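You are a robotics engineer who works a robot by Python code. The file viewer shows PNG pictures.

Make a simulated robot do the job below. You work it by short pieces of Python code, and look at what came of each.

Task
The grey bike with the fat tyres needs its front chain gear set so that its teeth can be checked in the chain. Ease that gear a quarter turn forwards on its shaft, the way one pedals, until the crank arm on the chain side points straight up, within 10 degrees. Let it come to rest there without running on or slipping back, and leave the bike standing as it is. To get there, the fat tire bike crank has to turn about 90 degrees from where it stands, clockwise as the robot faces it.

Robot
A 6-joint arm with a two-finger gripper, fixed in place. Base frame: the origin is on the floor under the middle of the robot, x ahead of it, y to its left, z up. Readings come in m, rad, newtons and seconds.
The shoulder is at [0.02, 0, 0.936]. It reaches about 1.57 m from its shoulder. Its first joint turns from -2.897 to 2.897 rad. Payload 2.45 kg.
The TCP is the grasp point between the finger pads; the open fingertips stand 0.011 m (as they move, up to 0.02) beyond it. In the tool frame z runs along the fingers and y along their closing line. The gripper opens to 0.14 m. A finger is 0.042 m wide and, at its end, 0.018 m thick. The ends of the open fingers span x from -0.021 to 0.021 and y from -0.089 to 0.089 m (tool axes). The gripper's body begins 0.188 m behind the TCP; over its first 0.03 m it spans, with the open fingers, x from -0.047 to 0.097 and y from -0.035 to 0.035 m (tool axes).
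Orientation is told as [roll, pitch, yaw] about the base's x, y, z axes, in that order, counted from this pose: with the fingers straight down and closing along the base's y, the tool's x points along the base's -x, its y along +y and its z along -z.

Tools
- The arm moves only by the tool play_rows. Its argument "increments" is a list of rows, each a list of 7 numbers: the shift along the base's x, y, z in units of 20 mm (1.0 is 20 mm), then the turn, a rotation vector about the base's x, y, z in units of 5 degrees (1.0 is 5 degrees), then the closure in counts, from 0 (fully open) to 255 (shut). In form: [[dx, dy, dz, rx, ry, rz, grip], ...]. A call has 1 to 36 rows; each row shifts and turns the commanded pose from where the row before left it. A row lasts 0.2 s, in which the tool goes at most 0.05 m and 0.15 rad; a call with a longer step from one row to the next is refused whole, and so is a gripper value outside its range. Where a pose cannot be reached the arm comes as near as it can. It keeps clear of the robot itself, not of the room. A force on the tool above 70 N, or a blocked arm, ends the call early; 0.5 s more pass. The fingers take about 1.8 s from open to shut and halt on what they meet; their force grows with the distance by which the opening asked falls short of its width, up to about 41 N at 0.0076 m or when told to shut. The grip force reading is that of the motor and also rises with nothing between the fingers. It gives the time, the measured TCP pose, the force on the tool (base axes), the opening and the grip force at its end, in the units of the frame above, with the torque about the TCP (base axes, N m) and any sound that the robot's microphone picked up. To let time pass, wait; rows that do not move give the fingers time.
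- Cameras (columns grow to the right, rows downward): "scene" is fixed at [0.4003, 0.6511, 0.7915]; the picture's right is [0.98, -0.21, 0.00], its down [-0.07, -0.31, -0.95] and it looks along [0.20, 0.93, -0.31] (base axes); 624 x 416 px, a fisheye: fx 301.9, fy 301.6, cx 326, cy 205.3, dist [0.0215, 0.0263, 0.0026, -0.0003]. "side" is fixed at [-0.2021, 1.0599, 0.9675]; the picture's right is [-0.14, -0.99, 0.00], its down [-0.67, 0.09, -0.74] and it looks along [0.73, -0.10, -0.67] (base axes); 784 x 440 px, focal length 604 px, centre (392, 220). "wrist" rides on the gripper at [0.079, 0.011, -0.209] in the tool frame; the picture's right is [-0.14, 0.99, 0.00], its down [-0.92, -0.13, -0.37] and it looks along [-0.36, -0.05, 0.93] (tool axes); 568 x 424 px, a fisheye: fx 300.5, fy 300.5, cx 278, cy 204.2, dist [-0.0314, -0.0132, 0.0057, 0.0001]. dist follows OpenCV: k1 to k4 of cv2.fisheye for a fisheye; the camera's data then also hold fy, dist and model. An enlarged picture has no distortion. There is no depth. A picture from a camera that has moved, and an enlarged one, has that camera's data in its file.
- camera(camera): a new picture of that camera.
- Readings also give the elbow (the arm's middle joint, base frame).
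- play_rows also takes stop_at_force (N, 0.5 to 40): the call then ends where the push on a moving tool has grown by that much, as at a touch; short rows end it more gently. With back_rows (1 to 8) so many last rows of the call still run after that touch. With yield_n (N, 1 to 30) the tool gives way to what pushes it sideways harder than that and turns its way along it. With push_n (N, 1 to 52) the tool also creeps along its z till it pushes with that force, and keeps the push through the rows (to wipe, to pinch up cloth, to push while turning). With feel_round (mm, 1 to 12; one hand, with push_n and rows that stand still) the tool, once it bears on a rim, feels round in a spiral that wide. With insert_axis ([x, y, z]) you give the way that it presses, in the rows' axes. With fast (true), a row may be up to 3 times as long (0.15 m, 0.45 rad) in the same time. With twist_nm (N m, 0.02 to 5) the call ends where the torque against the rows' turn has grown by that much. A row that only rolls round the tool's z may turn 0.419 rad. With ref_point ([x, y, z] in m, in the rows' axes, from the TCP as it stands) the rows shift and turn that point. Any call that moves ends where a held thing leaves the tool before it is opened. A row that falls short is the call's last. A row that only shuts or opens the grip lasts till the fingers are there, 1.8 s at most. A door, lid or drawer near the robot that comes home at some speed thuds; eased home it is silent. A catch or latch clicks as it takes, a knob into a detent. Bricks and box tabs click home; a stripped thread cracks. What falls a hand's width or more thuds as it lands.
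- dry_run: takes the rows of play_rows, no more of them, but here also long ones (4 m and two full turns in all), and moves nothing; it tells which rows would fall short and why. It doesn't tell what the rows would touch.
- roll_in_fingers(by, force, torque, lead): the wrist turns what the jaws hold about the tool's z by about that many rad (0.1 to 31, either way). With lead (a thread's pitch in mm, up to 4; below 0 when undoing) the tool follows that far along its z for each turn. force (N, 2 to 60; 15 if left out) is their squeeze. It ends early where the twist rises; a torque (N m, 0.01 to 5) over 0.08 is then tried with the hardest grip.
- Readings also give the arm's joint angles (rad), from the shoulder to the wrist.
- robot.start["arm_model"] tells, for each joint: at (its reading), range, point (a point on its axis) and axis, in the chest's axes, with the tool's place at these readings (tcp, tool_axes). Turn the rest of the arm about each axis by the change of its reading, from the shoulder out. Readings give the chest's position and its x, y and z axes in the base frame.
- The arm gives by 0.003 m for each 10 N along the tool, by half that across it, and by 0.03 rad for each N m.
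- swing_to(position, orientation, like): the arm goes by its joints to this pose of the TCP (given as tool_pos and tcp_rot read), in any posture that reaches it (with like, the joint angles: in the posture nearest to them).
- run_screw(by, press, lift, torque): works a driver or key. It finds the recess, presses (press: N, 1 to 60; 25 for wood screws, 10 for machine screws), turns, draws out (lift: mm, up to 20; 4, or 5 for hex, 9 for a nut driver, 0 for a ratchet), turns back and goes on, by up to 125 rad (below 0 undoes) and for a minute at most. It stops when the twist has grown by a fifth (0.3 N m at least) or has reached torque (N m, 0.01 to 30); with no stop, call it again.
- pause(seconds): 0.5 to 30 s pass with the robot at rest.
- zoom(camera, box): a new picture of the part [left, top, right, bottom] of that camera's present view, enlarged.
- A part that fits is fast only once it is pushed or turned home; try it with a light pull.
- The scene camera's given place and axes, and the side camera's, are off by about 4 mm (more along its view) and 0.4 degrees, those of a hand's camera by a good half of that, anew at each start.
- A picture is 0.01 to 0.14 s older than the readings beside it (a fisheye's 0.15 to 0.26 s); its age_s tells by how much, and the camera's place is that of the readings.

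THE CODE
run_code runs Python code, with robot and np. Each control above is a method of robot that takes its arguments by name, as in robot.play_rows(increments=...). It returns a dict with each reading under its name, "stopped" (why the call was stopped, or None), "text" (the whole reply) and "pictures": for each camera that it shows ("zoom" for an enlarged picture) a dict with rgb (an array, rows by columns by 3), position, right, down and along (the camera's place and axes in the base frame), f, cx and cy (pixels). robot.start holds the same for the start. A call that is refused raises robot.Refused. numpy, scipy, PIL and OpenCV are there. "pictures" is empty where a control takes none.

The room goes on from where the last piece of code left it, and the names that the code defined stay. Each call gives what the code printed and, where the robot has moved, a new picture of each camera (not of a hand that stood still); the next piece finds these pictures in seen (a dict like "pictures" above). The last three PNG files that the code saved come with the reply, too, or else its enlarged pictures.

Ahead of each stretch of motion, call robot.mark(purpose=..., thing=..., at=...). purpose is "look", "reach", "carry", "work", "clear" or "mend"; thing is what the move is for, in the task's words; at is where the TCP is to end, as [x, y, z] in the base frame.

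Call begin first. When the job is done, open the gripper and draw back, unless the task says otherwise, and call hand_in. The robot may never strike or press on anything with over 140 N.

Request:
begin()

```text
The code runs in /workdir/runs/start0.
time_s: 0.0
tool_pos: [0.6192, 0.6683, 0.5055]
tcp_rot: [0.001, 0.001, 0.001]
ft_force: [-0.2, 0.2, 0.6]
ft_torque: [0.0, 0.0, 0.01]
finger_gap: 0.14
grip_force: 0.1
joint angles: [-0.841, 0.969, 0.0, 1.702, 0.0, 0.473, 0.841]
elbow: [0.4211, 0.4525, 1.2945]
chest position: [0.0005, -0.0011, 0.9351]
chest axes: [[1.0, 0.0, -0.0001], [0.0, 1.0, -0.0002], [0.0001, 0.0002, 1.0]]
at 0 s; pictures: scene, wrist, side
```

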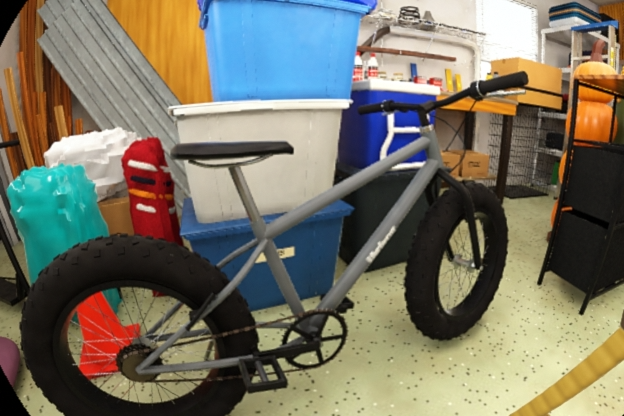

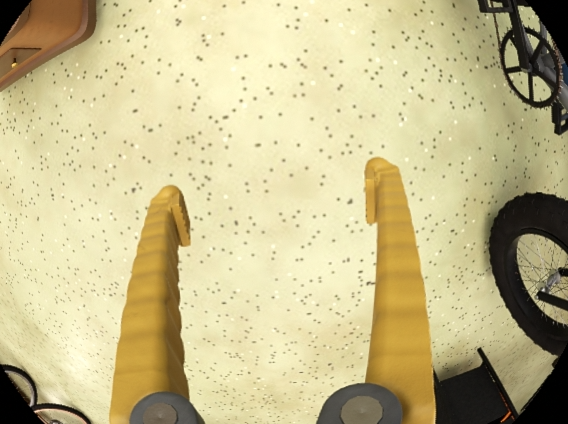

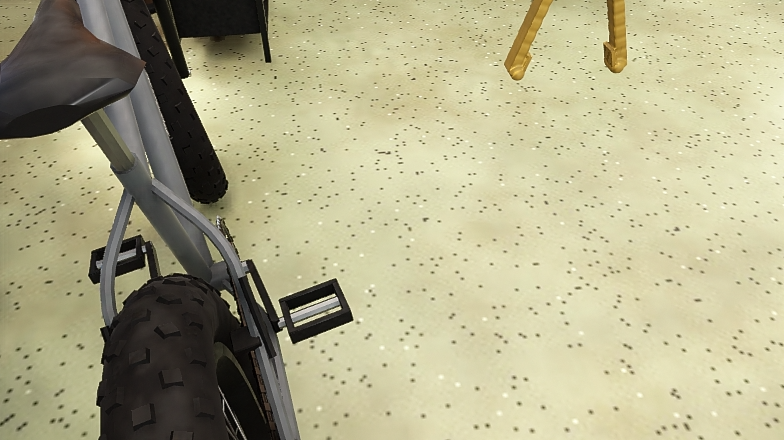

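```python
print(robot.start.keys())
print(robot.start['text'])
print(robot.start['arm_model'])
for k,v in robot.start['pictures'].items():
    print(k,{a:b for a,b in v.items() if a!='rgb'})
z1=robot.zoom(camera='scene',box=[230,290,370,400])
z2=robot.zoom(camera='side',box=[190,200,370,360])
z3=robot.zoom(camera='wrist',box=[460,0,568,140])
for z in (z1,z2,z3):
    print(z['text']); print({a:b for a,b in z['pictures']['zoom'].items() if a!='rgb'}, z['pictures']['zoom']['rgb'].shape)
```

```text
dict_keys(['stopped', 'text', 'time_s', 'tool_pos', 'tcp_rot', 'ft_force', 'ft_torque', 'finger_gap', 'grip_force', 'joint angles', 'elbow', 'chest position', 'chest axes', 'pictures', 'arm_model'])
time_s: 0.0
tool_pos: [0.6192, 0.6683, 0.5055]
tcp_rot: [0.001, 0.001, 0.001]
ft_force: [-0.2, 0.2, 0.6]
ft_torque: [0.0, 0.0, 0.01]
finger_gap: 0.14
grip_force: 0.1
joint angles: [-0.841, 0.969, 0.0, 1.702, 0.0, 0.473, 0.841]
elbow: [0.4211, 0.4525, 1.2945]
chest position: [0.0005, -0.0011, 0.9351]
chest axes: [[1.0, 0.0, -0.0001], [0.0, 1.0, -0.0002], [0.0001, 0.0002, 1.0]]
{'at': [-0.8409, 0.96813, 0.0, 1.70117, 0.0, 0.47211, 0.8409], 'range': [[-2.86234, 2.86234], [-1.46608, 2.05949], [0.0, 0.0], [0.03491, 2.56563], [-2.86234, 2.86234], [-2.00713, 2.00713], [-3.00197, 3.00197]], 'point': [[0.0199, -0.0001, -0.2169], [0.0199, -0.0001, 0.0003], [0.1353, 0.1288, 0.1193], [0.4226, 0.4499, 0.3575], [0.5045, 0.5415, 0.2227], [0.618, 0.6684, -0.1104], [0.618, 0.6684, -0.1804]], 'axis': [[0.0001, 0.0002, -1.0], [-0.7453, 0.6668, 0.0], [0.0, 0.0, 0.0], [-0.7453, 0.6668, 0.0], [0.3034, 0.3391, -0.8905], [-0.7453, 0.6668, 0.0], [0.0002, 0.0002, -1.0]], 'slides': [False, False, False, False, False, False, False], 'tcp': [0.618, 0.6684, -0.4304], 'tool_axes': [[-1.0, -0.0001, -0.0002], [-0.0001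, 1.0, 0.0002], [0.0002, 0.0002, -1.0]]}
scene {'position': array([0.4003, 0.6511, 0.7915]), 'right': array([ 0.9772, -0.2122,  0.    ]), 'down': array([-0.0664, -0.3058, -0.9498]), 'along': array([ 0.2016,  0.9281, -0.3129]), 'f': 301.9, 'cx': 326.0, 'cy': 205.3, 'fy': 301.6, 'dist': array([ 0.0215,  0.0263,  0.0026, -0.0003]), 'model': 'fisheye', 'age_s': 0.169}
wrist {'position': array([0.5385, 0.6793, 0.7147]), 'right': array([1.379e-01, 9.904e-01, 6.000e-04]), 'down': array([ 0.921 , -0.1284,  0.3678]), 'along': array([ 0.3643, -0.0502, -0.9299]), 'f': 300.5, 'cx': 278.0, 'cy': 204.2, 'fy': 300.5, 'dist': array([-0.0314, -0.0132,  0.0057,  0.0001]), 'model': 'fisheye', 'age_s': 0.204}
side {'position': array([-0.2021,  1.0599,  0.9675]), 'right': array([-0.1381, -0.9904,  0.    ]), 'down': array([-0.6663,  0.0929, -0.7398]), 'along': array([ 0.7327, -0.1022, -0.6728]), 'f': 604.4, 'cx': 392.0, 'cy': 220.0, 'age_s': 0.084}
3.79 times; it has an f, cx and cy of its own
{'position': array([0.4003, 0.6511, 0.7915]), 'right': array([ 0.9772, -0.2122,  0.    ]), 'down': array([-0.0664, -0.3058, -0.9498]), 'along': array([ 0.2016,  0.9281, -0.3129]), 'f': 1143.0, 'cx': 431.3, 'cy': -291.2, 'age_s': 0.169} (624, 624, 3)
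2.75 times; it has an f, cx and cy of its own
{'position': array([-0.2021,  1.0599,  0.9675]), 'right': array([-0.1381, -0.9904,  0.    ]), 'down': array([-0.6663,  0.0929, -0.7398]), 'along': array([ 0.7327, -0.1022, -0.6728]), 'f': 1662.2, 'cx': 700.0, 'cy': 55.0, 'age_s': 0.084} (440, 784, 3)
1.00 times; it has an f, cx and cy of its own
{'position': array([0.5385, 0.6793, 0.7147]), 'right': array([1.379e-01, 9.904e-01, 6.000e-04]), 'down': array([ 0.921 , -0.1284,  0.3678]), 'along': array([ 0.3643, -0.0502, -0.9299]), 'f': 300.5, 'cx': -76.6, 'cy': 644.2, 'age_s': 0.204} (568, 568, 3)
at 0 s; pictures: 002_zoom.png, 003_zoom.png, 004_zoom.png
```

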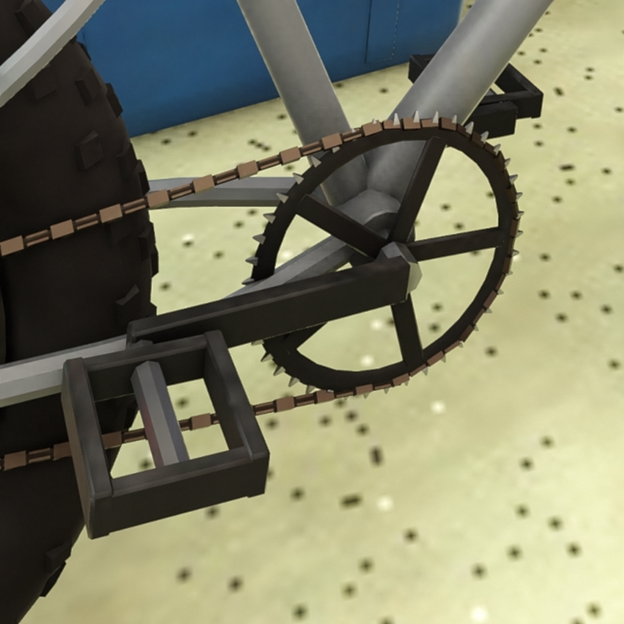

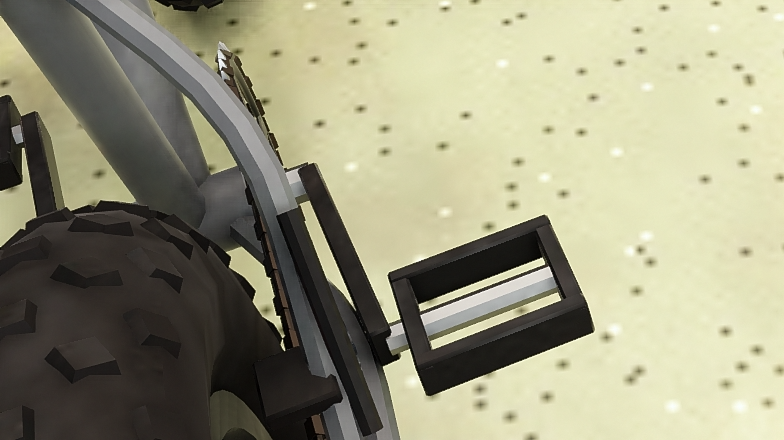

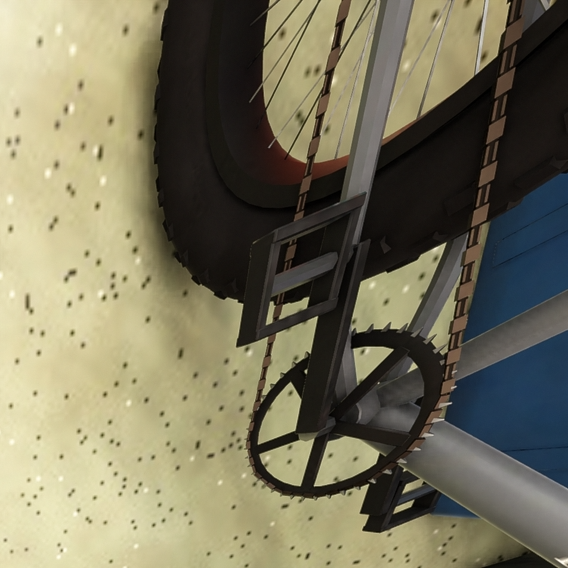

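```python
from PIL import Image
import cv2
Z={}
def zm(name,cam,box):
    z=robot.zoom(camera=cam,box=box)['pictures']['zoom']; Z[name]=z
    print(name,z['f'],z['cx'],z['cy'],z['rgb'].shape)
    return z
def show(name,scale=1.5,gamma=0.6):
    im=(255*(Z[name]['rgb']/255.)**gamma).astype(np.uint8)
    im=cv2.resize(im,None,fx=scale,fy=scale,interpolation=cv2.INTER_CUBIC)
    Image.fromarray(im).save(name+'.png')
Z['s0']=z1['pictures']['zoom'];Z['d0']=z2['pictures']['zoom'];Z['w0']=z3['pictures']['zoom']
for n in ('s0','d0','w0'): show(n,2)
```

```text
at 0 s; pictures: s0.png, d0.png, w0.png
```

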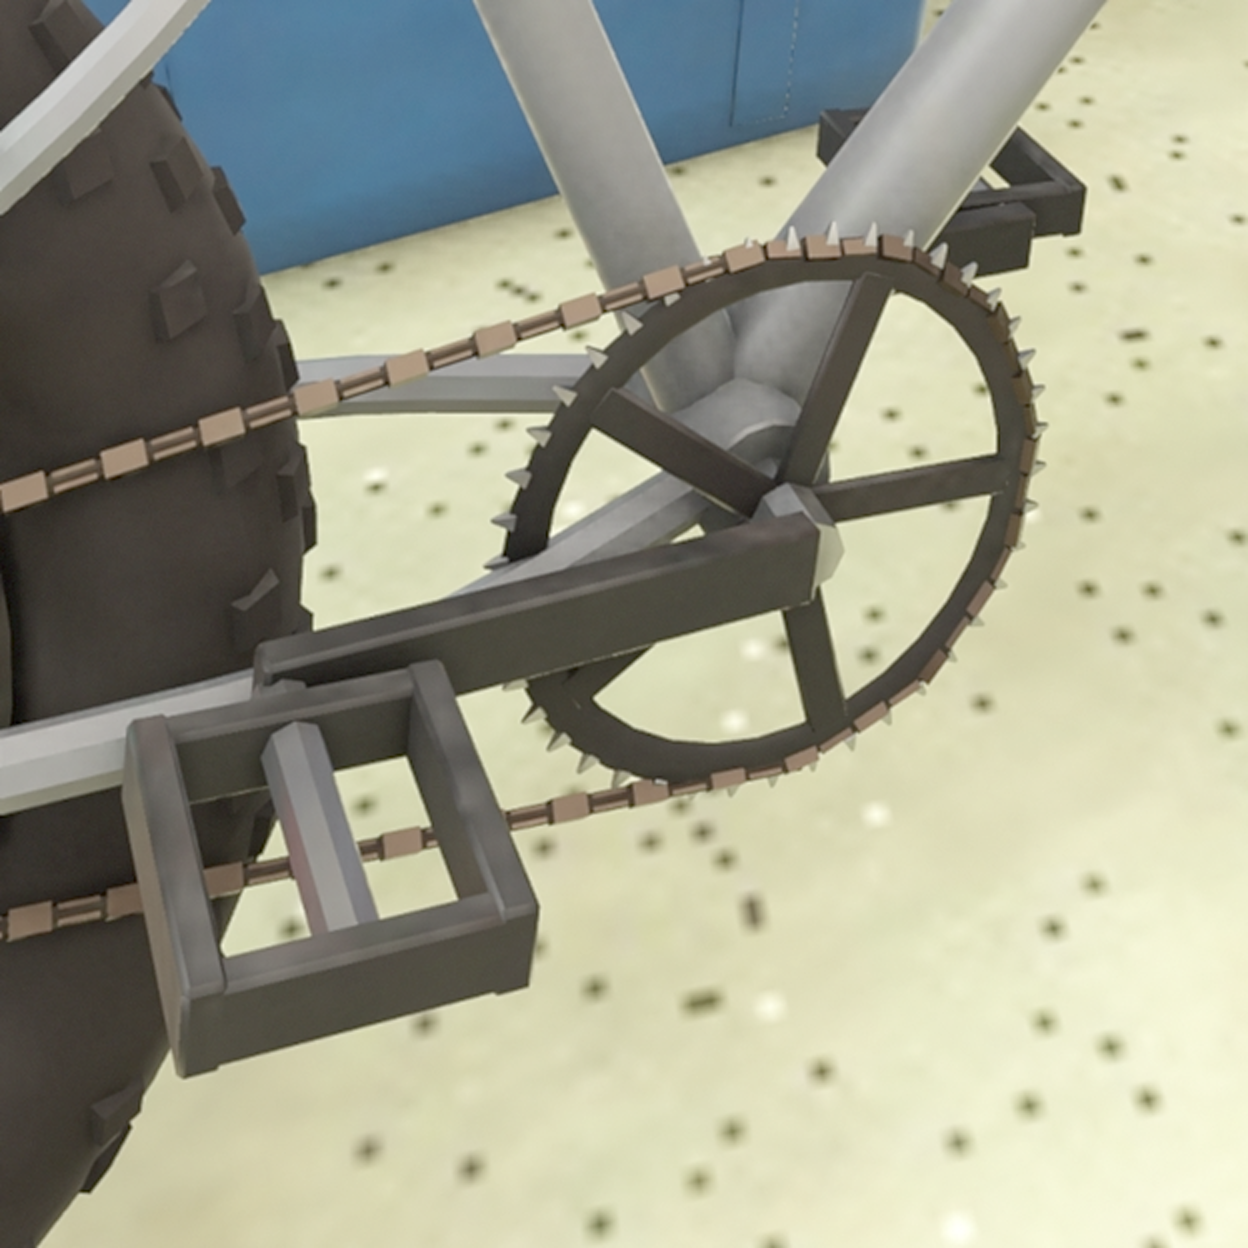

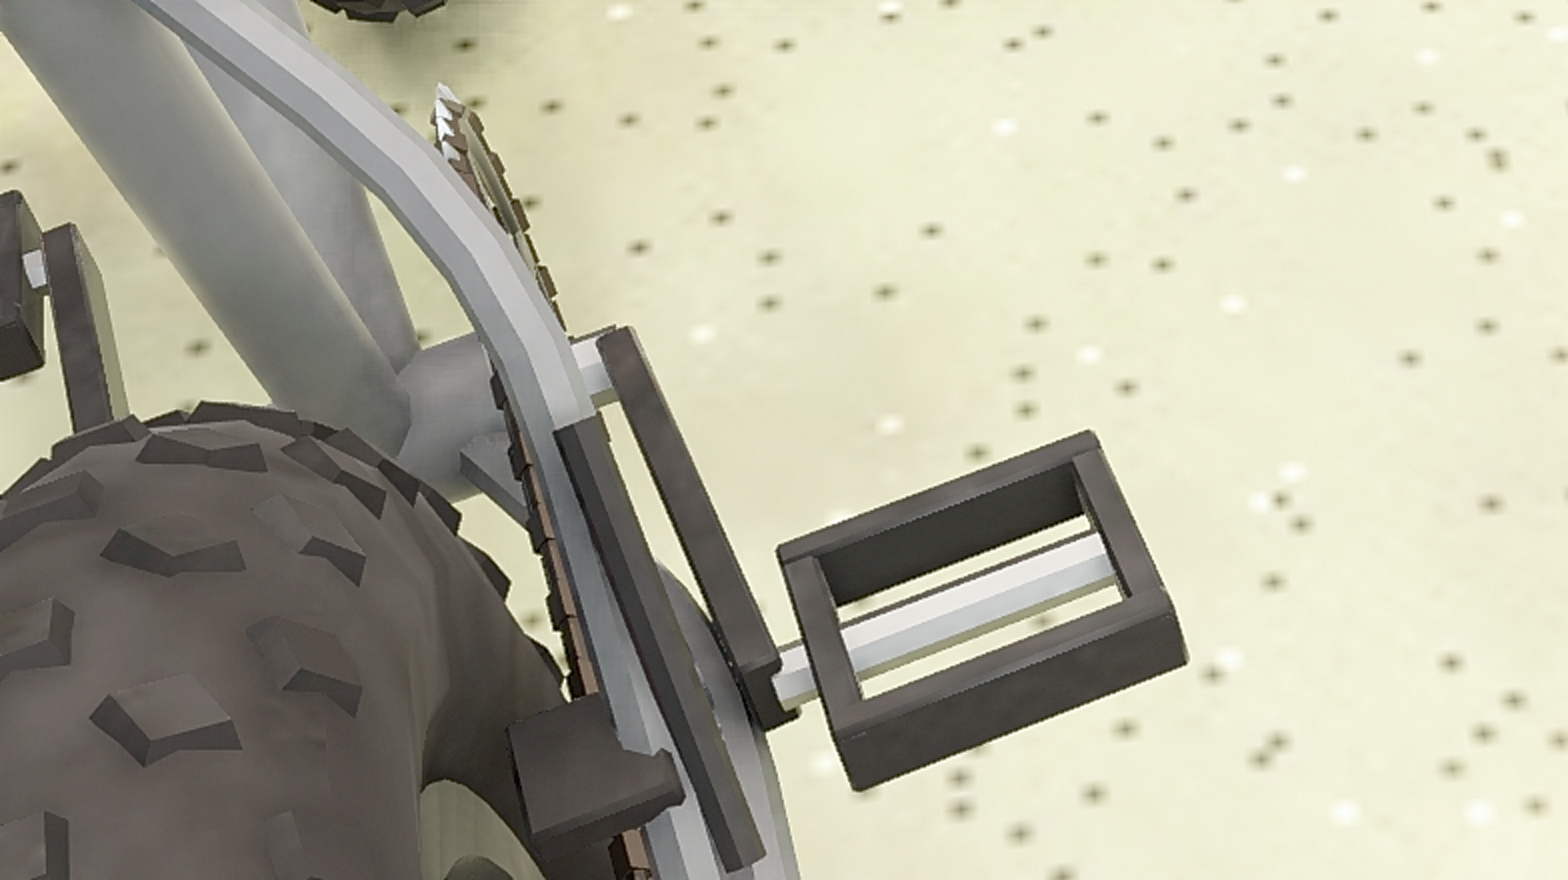

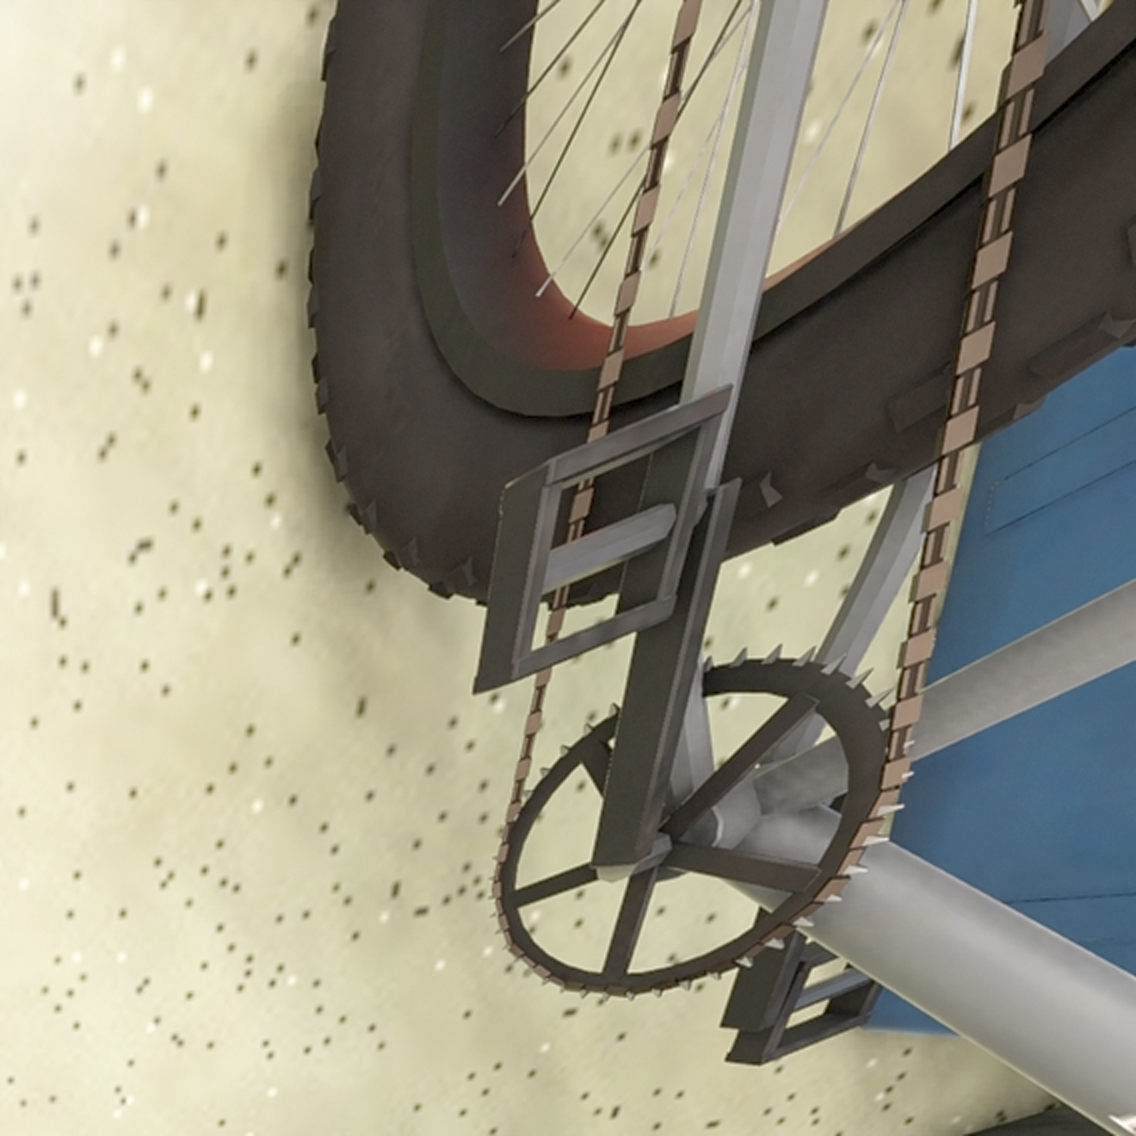

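```python
def ray(c,uv,s=2):
    u=(uv[0]+.5)/s-.5; v=(uv[1]+.5)/s-.5
    d=c['right']*(u-c['cx'])/c['f']+c['down']*(v-c['cy'])/c['f']+c['along']
    return np.array(c['position']),d/np.linalg.norm(d)
def proj(c,P,s=2):
    d=np.asarray(P)-c['position']
    u=c['f']*(d@c['right'])/(d@c['along'])+c['cx']; v=c['f']*(d@c['down'])/(d@c['along'])+c['cy']
    return np.stack([(u+.5)*s-.5,(v+.5)*s-.5],-1)
def tri(obs,s=2):
    A=np.zeros((3,3));b=np.zeros(3);R=[]
    for n,uv in obs.items():
        o,d=ray(Z[n],uv,s);M=np.eye(3)-np.outer(d,d);A+=M;b+=M@o;R.append((o,M))
    P=np.linalg.solve(A,b)
    return P,[round(1000*np.linalg.norm(M@(P-o)),1) for o,M in R]
pts={
'in_rear_top':dict(s0=(130,722),d0=(838,735),w0=(733,384)),
'in_front_top':dict(s0=(440,660),d0=(777,548),w0=(670,615)),
'out_rear_top':dict(s0=(185,997),d0=(1174,610),w0=(548,463)),
'out_front_top':dict(s0=(538,903),d0=(1093,430),w0=(515,678)),
'out_rear_bot':dict(s0=(185,1078),d0=(1188,662),w0=(503,485)),
'out_front_bot':dict(s0=(528,986),w0=(473,693)),
'arm_hub_top_out':dict(s0=(818,530),d0=(632,326),w0=(640,863)),
'arm_hub_bot_out':dict(s0=(812,600),w0=(592,866)),
'arm_end_top_out':dict(s0=(268,668),d0=(780,660),w0=(722,484)),
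'arm_end_top_in':dict(s0=(256,645),d0=(738,672),w0=(740,478)),
'far_arm_end_top_in':dict(s0=(1034,212),d0=(76,224),w0=(755,1030)),
}
PP={}
for k,o in pts.items():
    P,e=tri(o);PP[k]=P;print(k,P.round(4),e)
```

```text
in_rear_top [0.3131 1.1254 0.3018] [np.float64(2.8), np.float64(2.9), np.float64(2.5)]
in_front_top [0.3888 1.1421 0.2867] [np.float64(3.1), np.float64(2.8), np.float64(3.3)]
out_rear_top [0.3328 1.04   0.3115] [np.float64(2.2), np.float64(3.1), np.float64(2.5)]
out_front_top [0.4084 1.0561 0.2991] [np.float64(3.1), np.float64(2.7), np.float64(3.3)]
out_rear_bot [0.33   1.0366 0.2934] [np.float64(3.5), np.float64(4.0), np.float64(4.1)]
out_front_bot [0.407  1.0378 0.295 ] [np.float64(0.7), np.float64(0.7)]
arm_hub_top_out [0.5007 1.1879 0.2641] [np.float64(3.2), np.float64(1.6), np.float64(2.7)]
arm_hub_bot_out [0.4957 1.1591 0.2646] [np.float64(0.2), np.float64(0.2)]
arm_end_top_out [0.3447 1.1406 0.2952] [np.float64(3.1), np.float64(2.4), np.float64(3.3)]
arm_end_top_in [0.3423 1.1508 0.2937] [np.float64(2.7), np.float64(3.3), np.float64(2.8)]
far_arm_end_top_in [0.624  1.3779 0.2116] [np.float64(3.2), np.float64(2.2), np.float64(4.5)]
at 0 s; pictures: none, as the robot has not moved
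```

```python
def projfull(c,P):
    d=np.asarray(P)-c['position']
    x=d@c['right'];y=d@c['down'];z=d@c['along']
    if c.get('model')=='fisheye':
        r=np.hypot(x,y);th=np.arctan2(r,z);k=c['dist']
        td=th*(1+k[0]*th**2+k[1]*th**4+k[2]*th**6+k[3]*th**8)
        return np.stack([c['f']*td*x/r+c['cx'],c['fy']*td*y/r+c['cy']],-1)
    return np.stack([c['f']*x/z+c['cx'],c['f']*y/z+c['cy']],-1)
S0=robot.start['pictures']
res=0.003
xs=np.arange(0.2,2.0,res);ys=np.arange(2.0,0.4,-res)
X,Y=np.meshgrid(xs,ys);G=np.stack([X,Y,0*X],-1)
out=[]
for n in ('scene','side','wrist'):
    uv=projfull(S0[n],G).astype(np.float32)
    im=cv2.remap(S0[n]['rgb'],uv[...,0],uv[...,1],cv2.INTER_CUBIC);out.append(im)
Image.fromarray(np.hstack(out)).save('floor.png')
```

```text
at 0 s; pictures: floor.png
```

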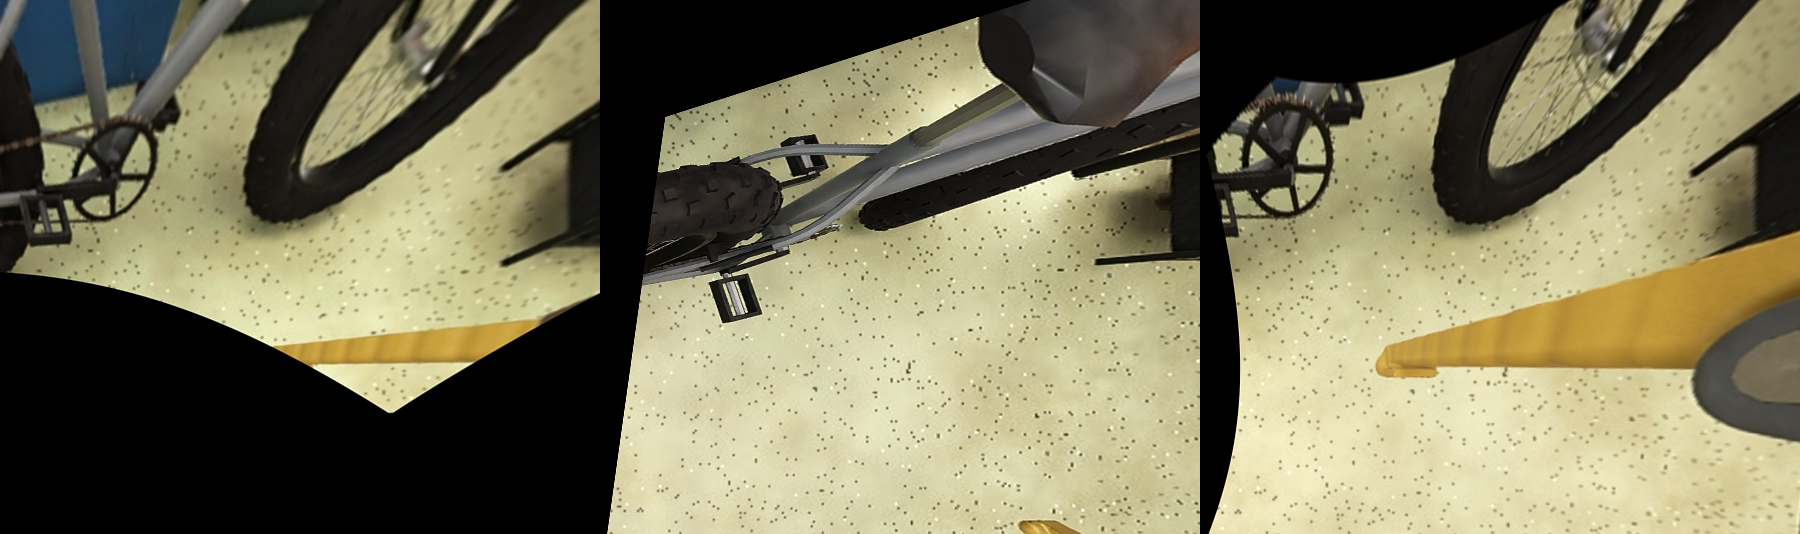

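```python
from scipy.optimize import least_squares
from scipy.spatial.transform import Rotation as Rot
res=0.002
xs=np.arange(0.2,2.0,res);ys=np.arange(2.0,0.0,-res)
X,Y=np.meshgrid(xs,ys);G=np.stack([X,Y,0*X],-1)
W={};Mk={}
for n in ('scene','side','wrist'):
    uv=projfull(S0[n],G).astype(np.float32)
    im=cv2.remap(S0[n]['rgb'],uv[...,0],uv[...,1],cv2.INTER_CUBIC)
    g=im.astype(np.float32).mean(-1)
    b=cv2.medianBlur(im,15).astype(float)
    Mk[n]=cv2.erode(((b[...,1]>130)&(b[...,2]>90)&(b[...,1]-b[...,2]>15)&(b[...,0]-b[...,1]<15)).astype(np.uint8),np.ones((7,7)))
    W[n]=cv2.GaussianBlur(g,(0,0),1.2)-cv2.GaussianBlur(g,(0,0),6)
matches=[]
h=25;sr=18
for a,b in (('scene','side'),('scene','wrist'),('side','wrist')):
    cnt=0
    for i in range(h+sr,len(ys)-h-sr,25):
        for j in range(h+sr,len(xs)-h-sr,25):
            if Mk[a][i-h:i+h+1,j-h:j+h+1].mean()<.99 or Mk[b][i-h:i+h+1,j-h:j+h+1].mean()<.99: continue
            r=cv2.matchTemplate(W[b][i-h-sr:i+h+sr+1,j-h-sr:j+h+sr+1],W[a][i-h:i+h+1,j-h:j+h+1],cv2.TM_CCOEFF_NORMED)
            p,q=np.unravel_index(r.argmax(),r.shape)
            if r.max()<.75 or min(p,q)==0 or max(p,q)==2*sr: continue
            dp=.5*(r[p-1,q]-r[p+1,q])/(r[p-1,q]-2*r[p,q]+r[p+1,q]);dq=.5*(r[p,q-1]-r[p,q+1])/(r[p,q-1]-2*r[p,q]+r[p,q+1])
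            Pa=G[i,j];Pb=Pa+np.array([(q+dq-sr)*res,-(p+dp-sr)*res,0])
            matches.append((a,b,Pa,Pb));cnt+=1
    print(a,b,cnt)
names=['scene','side','wrist'];cn={'s':'scene','d':'side','w':'wrist'}
good=[k for k in pts if len(pts[k])==3]
def unpack(x): return {n:(x[6*i:6*i+3],Rot.from_rotvec(x[6*i+3:6*i+6]).as_matrix()) for i,n in enumerate(names)}
def resid(x):
    C=unpack(x);r=[]
    for a,b,Pa,Pb in matches:
        Q=[]
        for n,P in((a,Pa),(b,Pb)):
            o=S0[n]['position']+C[n][0];d=C[n][1]@(P-S0[n]['position']);Q.append(o-d*o[2]/d[2])
        r+=list((Q[0]-Q[1])[:2]/0.001)
    for k in good:
        A=np.zeros((3,3));bb=np.zeros(3);R=[]
        for zn,uv in pts[k].items():
            n=cn[zn[0]];o,d=ray(Z[zn],uv);o=o+C[n][0];d=C[n][1]@d
            M=np.eye(3)-np.outer(d,d);A+=M;bb+=M@o;R.append((o,M))
        P=np.linalg.solve(A,bb)
        for o,M in R: r+=list(M@(P-o)/0.001)
    for i,n in enumerate(names):
        k=.6 if n=='wrist' else 1
        r+=list(x[6*i:6*i+3]/(0.003*k))+list(x[6*i+3:6*i+6]/(0.005*k))
    return np.array(r)
sol=least_squares(resid,np.zeros(18),loss='soft_l1',x_scale=0.003)
print(sol.x.reshape(3,6).round(4),np.std(resid(sol.x)),np.std(resid(0*sol.x)))
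CC=unpack(sol.x)
def fix(c,n):
    c=dict(c);c['position']=c['position']+CC[n][0]
    for k in('right','down','along'):c[k]=CC[n][1]@c[k]
    return c
Zraw=dict(Z)
for k in Z: Z[k]=fix(Zraw[k],cn[k[0]])
for k,o in pts.items():
    P,e=tri(o);PP[k]=P;print(k,P.round(4),np.array(e))
```

```text
scene side 85
scene wrist 105
side wrist 364
[[ 0.0004  0.0028 -0.0044  0.0012  0.0051 -0.002 ]
 [-0.0013 -0.0036 -0.0017 -0.0016  0.0001 -0.0032]
 [ 0.0003  0.0001  0.0015 -0.0011 -0.004  -0.0002]] 0.40213076340949405 6.711967906230847
in_rear_top [0.3133 1.1221 0.3026] [0.9 1.3 1.6]
in_front_top [0.3886 1.1383 0.2879] [1.3 1.3 1.5]
out_rear_top [0.3327 1.0371 0.3124] [0.4 1.3 1. ]
out_front_top [0.4079 1.0527 0.3004] [1.3 1.6 1.6]
out_rear_bot [0.3299 1.0338 0.2943] [1.8 0.7 1.5]
out_front_bot [0.4057 1.0466 0.2845] [1. 1.]
arm_hub_top_out [0.4998 1.1833 0.2659] [1.4 2.2 3.2]
arm_hub_bot_out [0.4964 1.1728 0.2508] [1.2 1.2]
arm_end_top_out [0.3447 1.1371 0.2961] [1.7 1.8 1.7]
arm_end_top_in [0.3424 1.1472 0.2946] [0.8 0.8 1.2]
far_arm_end_top_in [0.6223 1.3714 0.2138] [1.1 1.1 0.2]
at 0 s; pictures: none, as the robot has not moved
```

```python
tipsA=[(484,566),(491,521),(505,477),(526,433),(552,390),(584,349),(620,313),None,(705,256),(749,237),(793,226),(834,222),(873,223),(911,230),(946,243),(977,262),(1002,289),(1021,319),(1036,353),(1045,388),(1048,427),(1046,466),(1038,506),(1026,545),(1007,585),(984,623),(957,659),(926,694),(891,724),(854,749),(815,770),(773,787),(732,796),(691,800),None,(612,786),(577,769),(546,747),(521,720),(502,686)]
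tipsW=[(714,655),(748,646),(783,644),(817,648),(845,660),(868,677),(887,698),(914,773),(905,806),(888,840),(868,870),(843,899),(815,924),(785,946),(754,964),(722,978),(692,989),(663,995),(562,749),(586,724),(613,702)]
tipsD=[(441,82),(436,97),(435,117),(440,143)]
def frame(head,lean):
    f=np.array([np.cos(head),np.sin(head),0]);n=np.array([-np.sin(head)*np.cos(lean),np.cos(head)*np.cos(lean),-np.sin(lean)]);u=np.cross(f,n)
    return f,n,u
def rr(x,N):
    C=x[:3];f,n,u=frame(x[3],x[4]);R=x[5];r=[]
    for i,t in enumerate(tipsA):
        if t is None: continue
        a=x[6]+i*2*np.pi/N
        r+=list(proj(Z['s0'],C+R*(-f*np.cos(a)+u*np.sin(a)))-t)
    a=np.linspace(0,2*np.pi,6000)[:,None];circ=C+R*(-f*np.cos(a)+u*np.sin(a))
    for zn,T in(('w0',tipsW),('d0',tipsD)):
        q=proj(Z[zn],circ)
        for t in T:
            k=np.argmin(np.linalg.norm(q[:-1]-t,axis=1));e=q[k+1]-q[k];e/=np.linalg.norm(e);d=q[k]-t
            r.append(e[0]*d[1]-e[1]*d[0])
    return np.array(r)
for N in (40,41,42,43,44):
    s=least_squares(rr,[0.49,1.21,0.25,0.22,0.12,0.1,0.1],args=(N,),x_scale=0.01,loss='soft_l1')
    print(N,s.x.round(4),np.degrees(s.x[[3,4,6]]).round(1),np.std(rr(s.x,N)).round(2))
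for nm,cam,box in (('s1','scene',[235,345,295,400]),('d1','side',[235,250,365,350]),('s2','scene',[0,150,530,416])):
    zm(nm,cam,box);Zraw[nm]=Z[nm];Z[nm]=fix(Z[nm],cam);show(nm,2)
```

```text
40 [0.4965 1.2028 0.257  0.233  0.1903 0.0902 0.0626] [13.3 10.9  3.6] 11.7
41 [0.4951 1.2063 0.2523 0.2304 0.1581 0.0925 0.1242] [13.2  9.1  7.1] 5.59
42 [0.4935 1.2082 0.2489 0.2199 0.1302 0.094  0.18  ] [12.6  7.5 10.3] 2.51
43 [0.4917 1.2103 0.2458 0.2131 0.11   0.0959 0.2422] [12.2  6.3 13.9] 6.42
44 [0.4907 1.218  0.2375 0.2043 0.0905 0.0988 0.2993] [11.7  5.2 17.1] 11.38
s1 2327.8 855.2 -1156.7 (624, 624, 3)
d1 2659.6 796.8 -132.0 (440, 784, 3)
s2 202.3 433.6 190.1 (624, 624, 3)
at 0 s; pictures: s1.png, d1.png, s2.png
```

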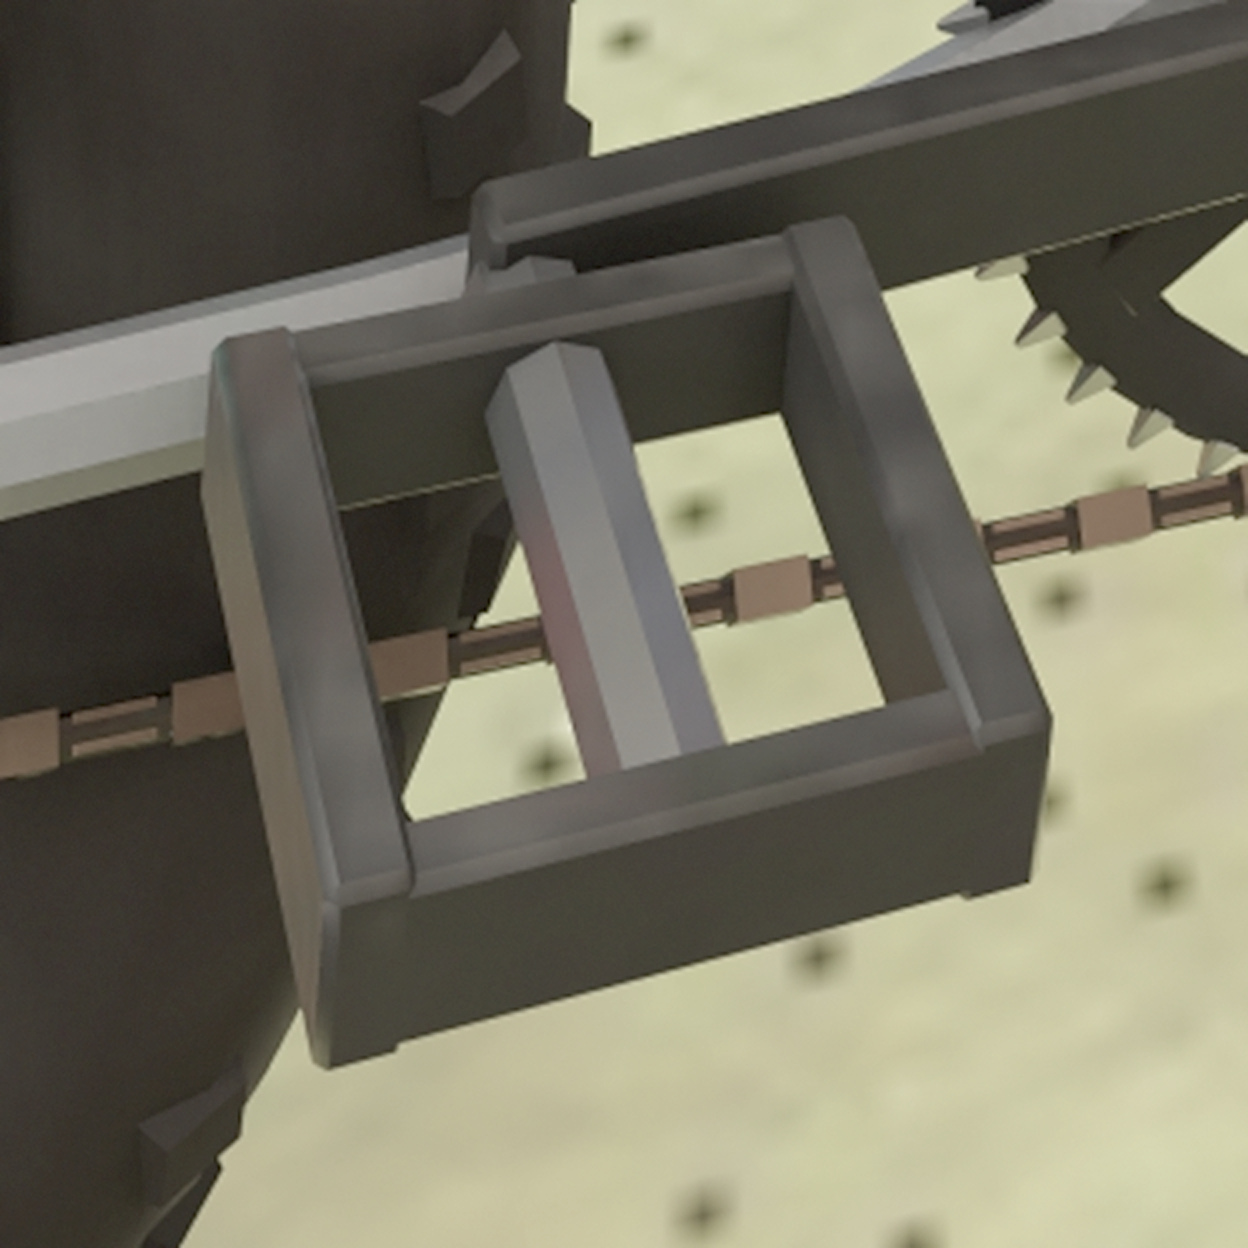

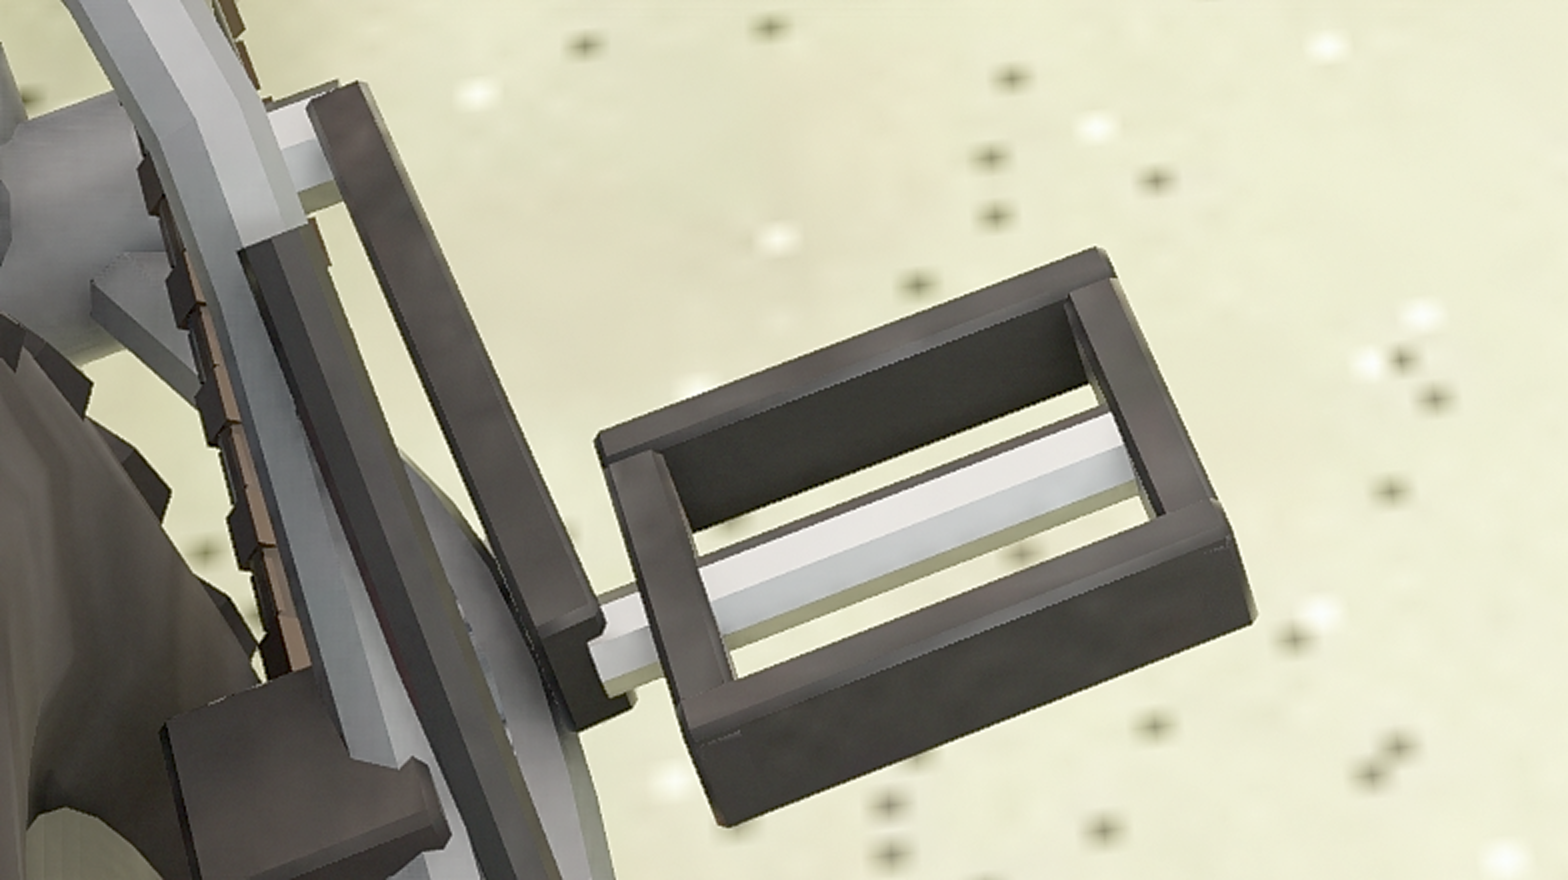

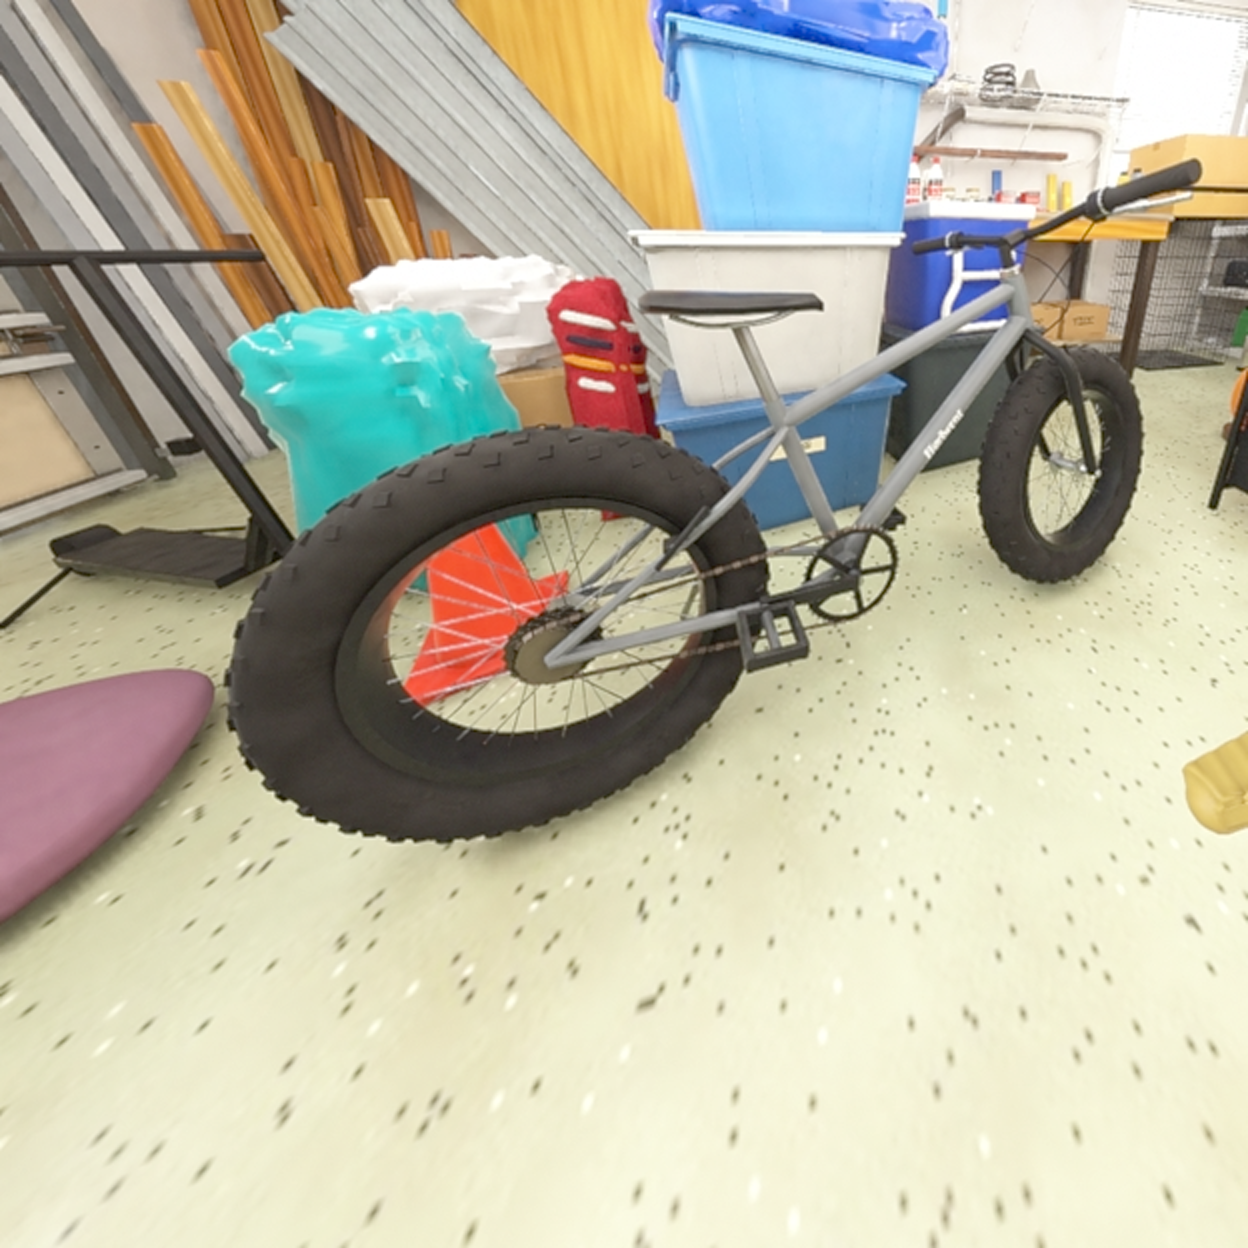

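```python
s=least_squares(rr,[0.49,1.21,0.25,0.22,0.12,0.1,0.1],args=(42,),x_scale=0.01,loss='soft_l1')
C=s.x[:3].copy();f,n,u=frame(s.x[3],s.x[4])
for k,P in PP.items(): print(k,np.round([(P-C)@f,(P-C)@n,(P-C)@u],4))
a0=np.radians(10.4);RC=0.161
def pose(a,dn):
    r=-f*np.cos(a)+u*np.sin(a);t=f*np.sin(a)+u*np.cos(a)
    return C+RC*r+dn*n,np.stack([r,t,n],1)
R0=np.diag([-1.,1,-1])
def cur(r): return np.array(r['tool_pos']),Rot.from_euler('xyz',r['tcp_rot']).as_matrix()@R0
def rows_from(poses,grips):
    out=[]
    for (p0,A),(p1,B),g in zip(poses[:-1],poses[1:],grips):
        out.append([*((p1-p0)/0.02),*(np.degrees(Rot.from_matrix(B@A.T).as_rotvec())/5),float(g)])
    return [[float(v) for v in r] for r in out]
AM=robot.start['arm_model'];CH=np.array(robot.start['chest position'])
def fk(q):
    R=np.eye(3);t=np.zeros(3);J=[]
    for i in range(7):
        p=np.array(AM['point'][i]);J.append(R@p+t+CH)
        Ri=Rot.from_rotvec(np.array(AM['axis'][i])*(q[i]-AM['at'][i])).as_matrix()
        t=t+R@(p-Ri@p);R=R@Ri
    return R@np.array(AM['tcp'])+t+CH,R@np.array(AM['tool_axes']).T,J
def ik(p,R,q0):
    def e(q):
        a,B,_=fk(q);return np.r_[a-p,.3*Rot.from_matrix(B@R.T).as_rotvec(),q[2]]
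    return least_squares(e,q0).x
p0,Ra=cur(robot.start);p1,Rb=pose(a0,-0.124-0.075)
N=22;rv=Rot.from_matrix(Rb@Ra.T).as_rotvec();ctrl=p1-0.13*n
path=[];gr=[]
for i in range(N+1):
    t=i/N;sm=t*t*(3-2*t)
    path.append(((1-sm)**2*p0+2*sm*(1-sm)*ctrl+sm**2*p1,Rot.from_rotvec(rv*sm).as_matrix()@Ra));gr.append(round(120*min(1,t*1.3)))
rows=rows_from(path,gr[1:])
print(robot.dry_run(increments=rows)['text'])
q=np.array(AM['at'])
rest=[pose(a0+np.radians(d),-0.124) for d in range(0,85,12)]+[pose(a0+np.radians(84),-0.27)]
for p,R in path[::3]+rest:
    q=ik(p,R,q);J=fk(q)[2];print(p.round(3),q.round(2),J[3].round(2),J[5].round(2))
print(robot.dry_run(increments=rows_from(path+rest,gr[1:]+[120]*len(rest)))['text'])
zm('d2','side',[490,0,650,95]);show('d2',1)
```

```text
in_rear_top [-0.1946 -0.0513  0.0475]
in_front_top [-0.1176 -0.05    0.0328]
out_rear_top [-0.1942 -0.139   0.0458]
out_front_top [-0.1175 -0.1387  0.0338]
out_rear_bot [-0.1977 -0.1393  0.0275]
out_front_bot [-0.1209 -0.1421  0.0173]
arm_hub_top_out [ 0.0007 -0.0277  0.0135]
arm_hub_bot_out [-0.0049 -0.0351 -0.0027]
arm_end_top_out [-0.1607 -0.0428  0.042 ]
arm_end_top_in [-0.1607 -0.0323  0.0419]
far_arm_end_top_in [ 0.1613  0.1345 -0.0178]
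every row is in reach
[0.619 0.668 0.505] [-0.84  0.97  0.    1.7   0.    0.48  0.84] [0.42 0.45 1.29] [0.62 0.67 0.83]
[0.598 0.687 0.487] [-0.85  0.98 -0.    1.72  0.15  0.4   0.71] [0.42 0.46 1.28] [0.6  0.66 0.81]
[0.549 0.736 0.444] [-0.88  1.03 -0.    1.77  0.88  0.27  0.02] [0.42 0.48 1.26] [0.57 0.65 0.75]
[0.49  0.799 0.393] [-0.91  1.12 -0.    1.8   1.9   0.42 -0.96] [0.42 0.51 1.2 ] [0.52 0.64 0.67]
[0.439 0.864 0.35 ] [-0.94  1.25  0.    1.78  2.21  0.75 -1.25] [0.42 0.55 1.11] [0.49 0.64 0.57]
[0.405 0.921 0.321] [-0.97  1.39 -0.    1.68  2.29  1.05 -1.33] [0.42 0.57 1.01] [0.47 0.64 0.47]
[0.387 0.962 0.308] [-0.99  1.5   0.    1.56  2.33  1.26 -1.33] [0.41 0.59 0.93] [0.45 0.66 0.39]
[0.382 0.983 0.304] [-1.    1.57  0.    1.48  2.34  1.36 -1.32] [0.4  0.59 0.89] [0.45 0.67 0.35]
[0.365 1.057 0.294] [-1.07  1.6   0.    1.34  2.39  1.29 -1.25] [0.36 0.61 0.86] [0.43 0.75 0.34]
[0.373 1.064 0.326] [-1.06  1.56 -0.    1.37  2.38  1.28 -1.03] [0.36 0.61 0.89] [0.44 0.75 0.37]
[0.388 1.071 0.355] [-1.05  1.52  0.    1.38  2.36  1.27 -0.8 ] [0.37 0.61 0.92] [0.46 0.76 0.4 ]
[0.409 1.079 0.381] [-1.03  1.5   0.    1.37  2.34  1.25 -0.56] [0.38 0.6  0.94] [0.48 0.77 0.42]
[0.434 1.087 0.401] [-1.02  1.48 -0.    1.35  2.31  1.22 -0.32] [0.39 0.59 0.95] [0.5  0.78 0.44]
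[0.463 1.096 0.415] [-0.99  1.47 -0.    1.31  2.28  1.2  -0.07] [0.4  0.59 0.96] [0.53 0.79 0.46]
[0.495 1.104 0.423] [-0.97  1.48 -0.    1.25  2.24  1.17  0.19] [0.42 0.58 0.95] [0.56 0.79 0.46]
[0.528 1.111 0.424] [-0.95  1.5   0.    1.18  2.2   1.15  0.45] [0.43 0.57 0.94] [0.6  0.8  0.47]
[0.559 0.97  0.443] [-0.83  1.41 -0.    1.45  2.13  1.28  0.32] [0.49 0.51 1.  ] [0.63 0.66 0.48]
every row is in reach
d2 2799.5 -432.4 1018.9 (440, 784, 3)
at 0 s; pictures: scene, wrist, side, d2.png
```

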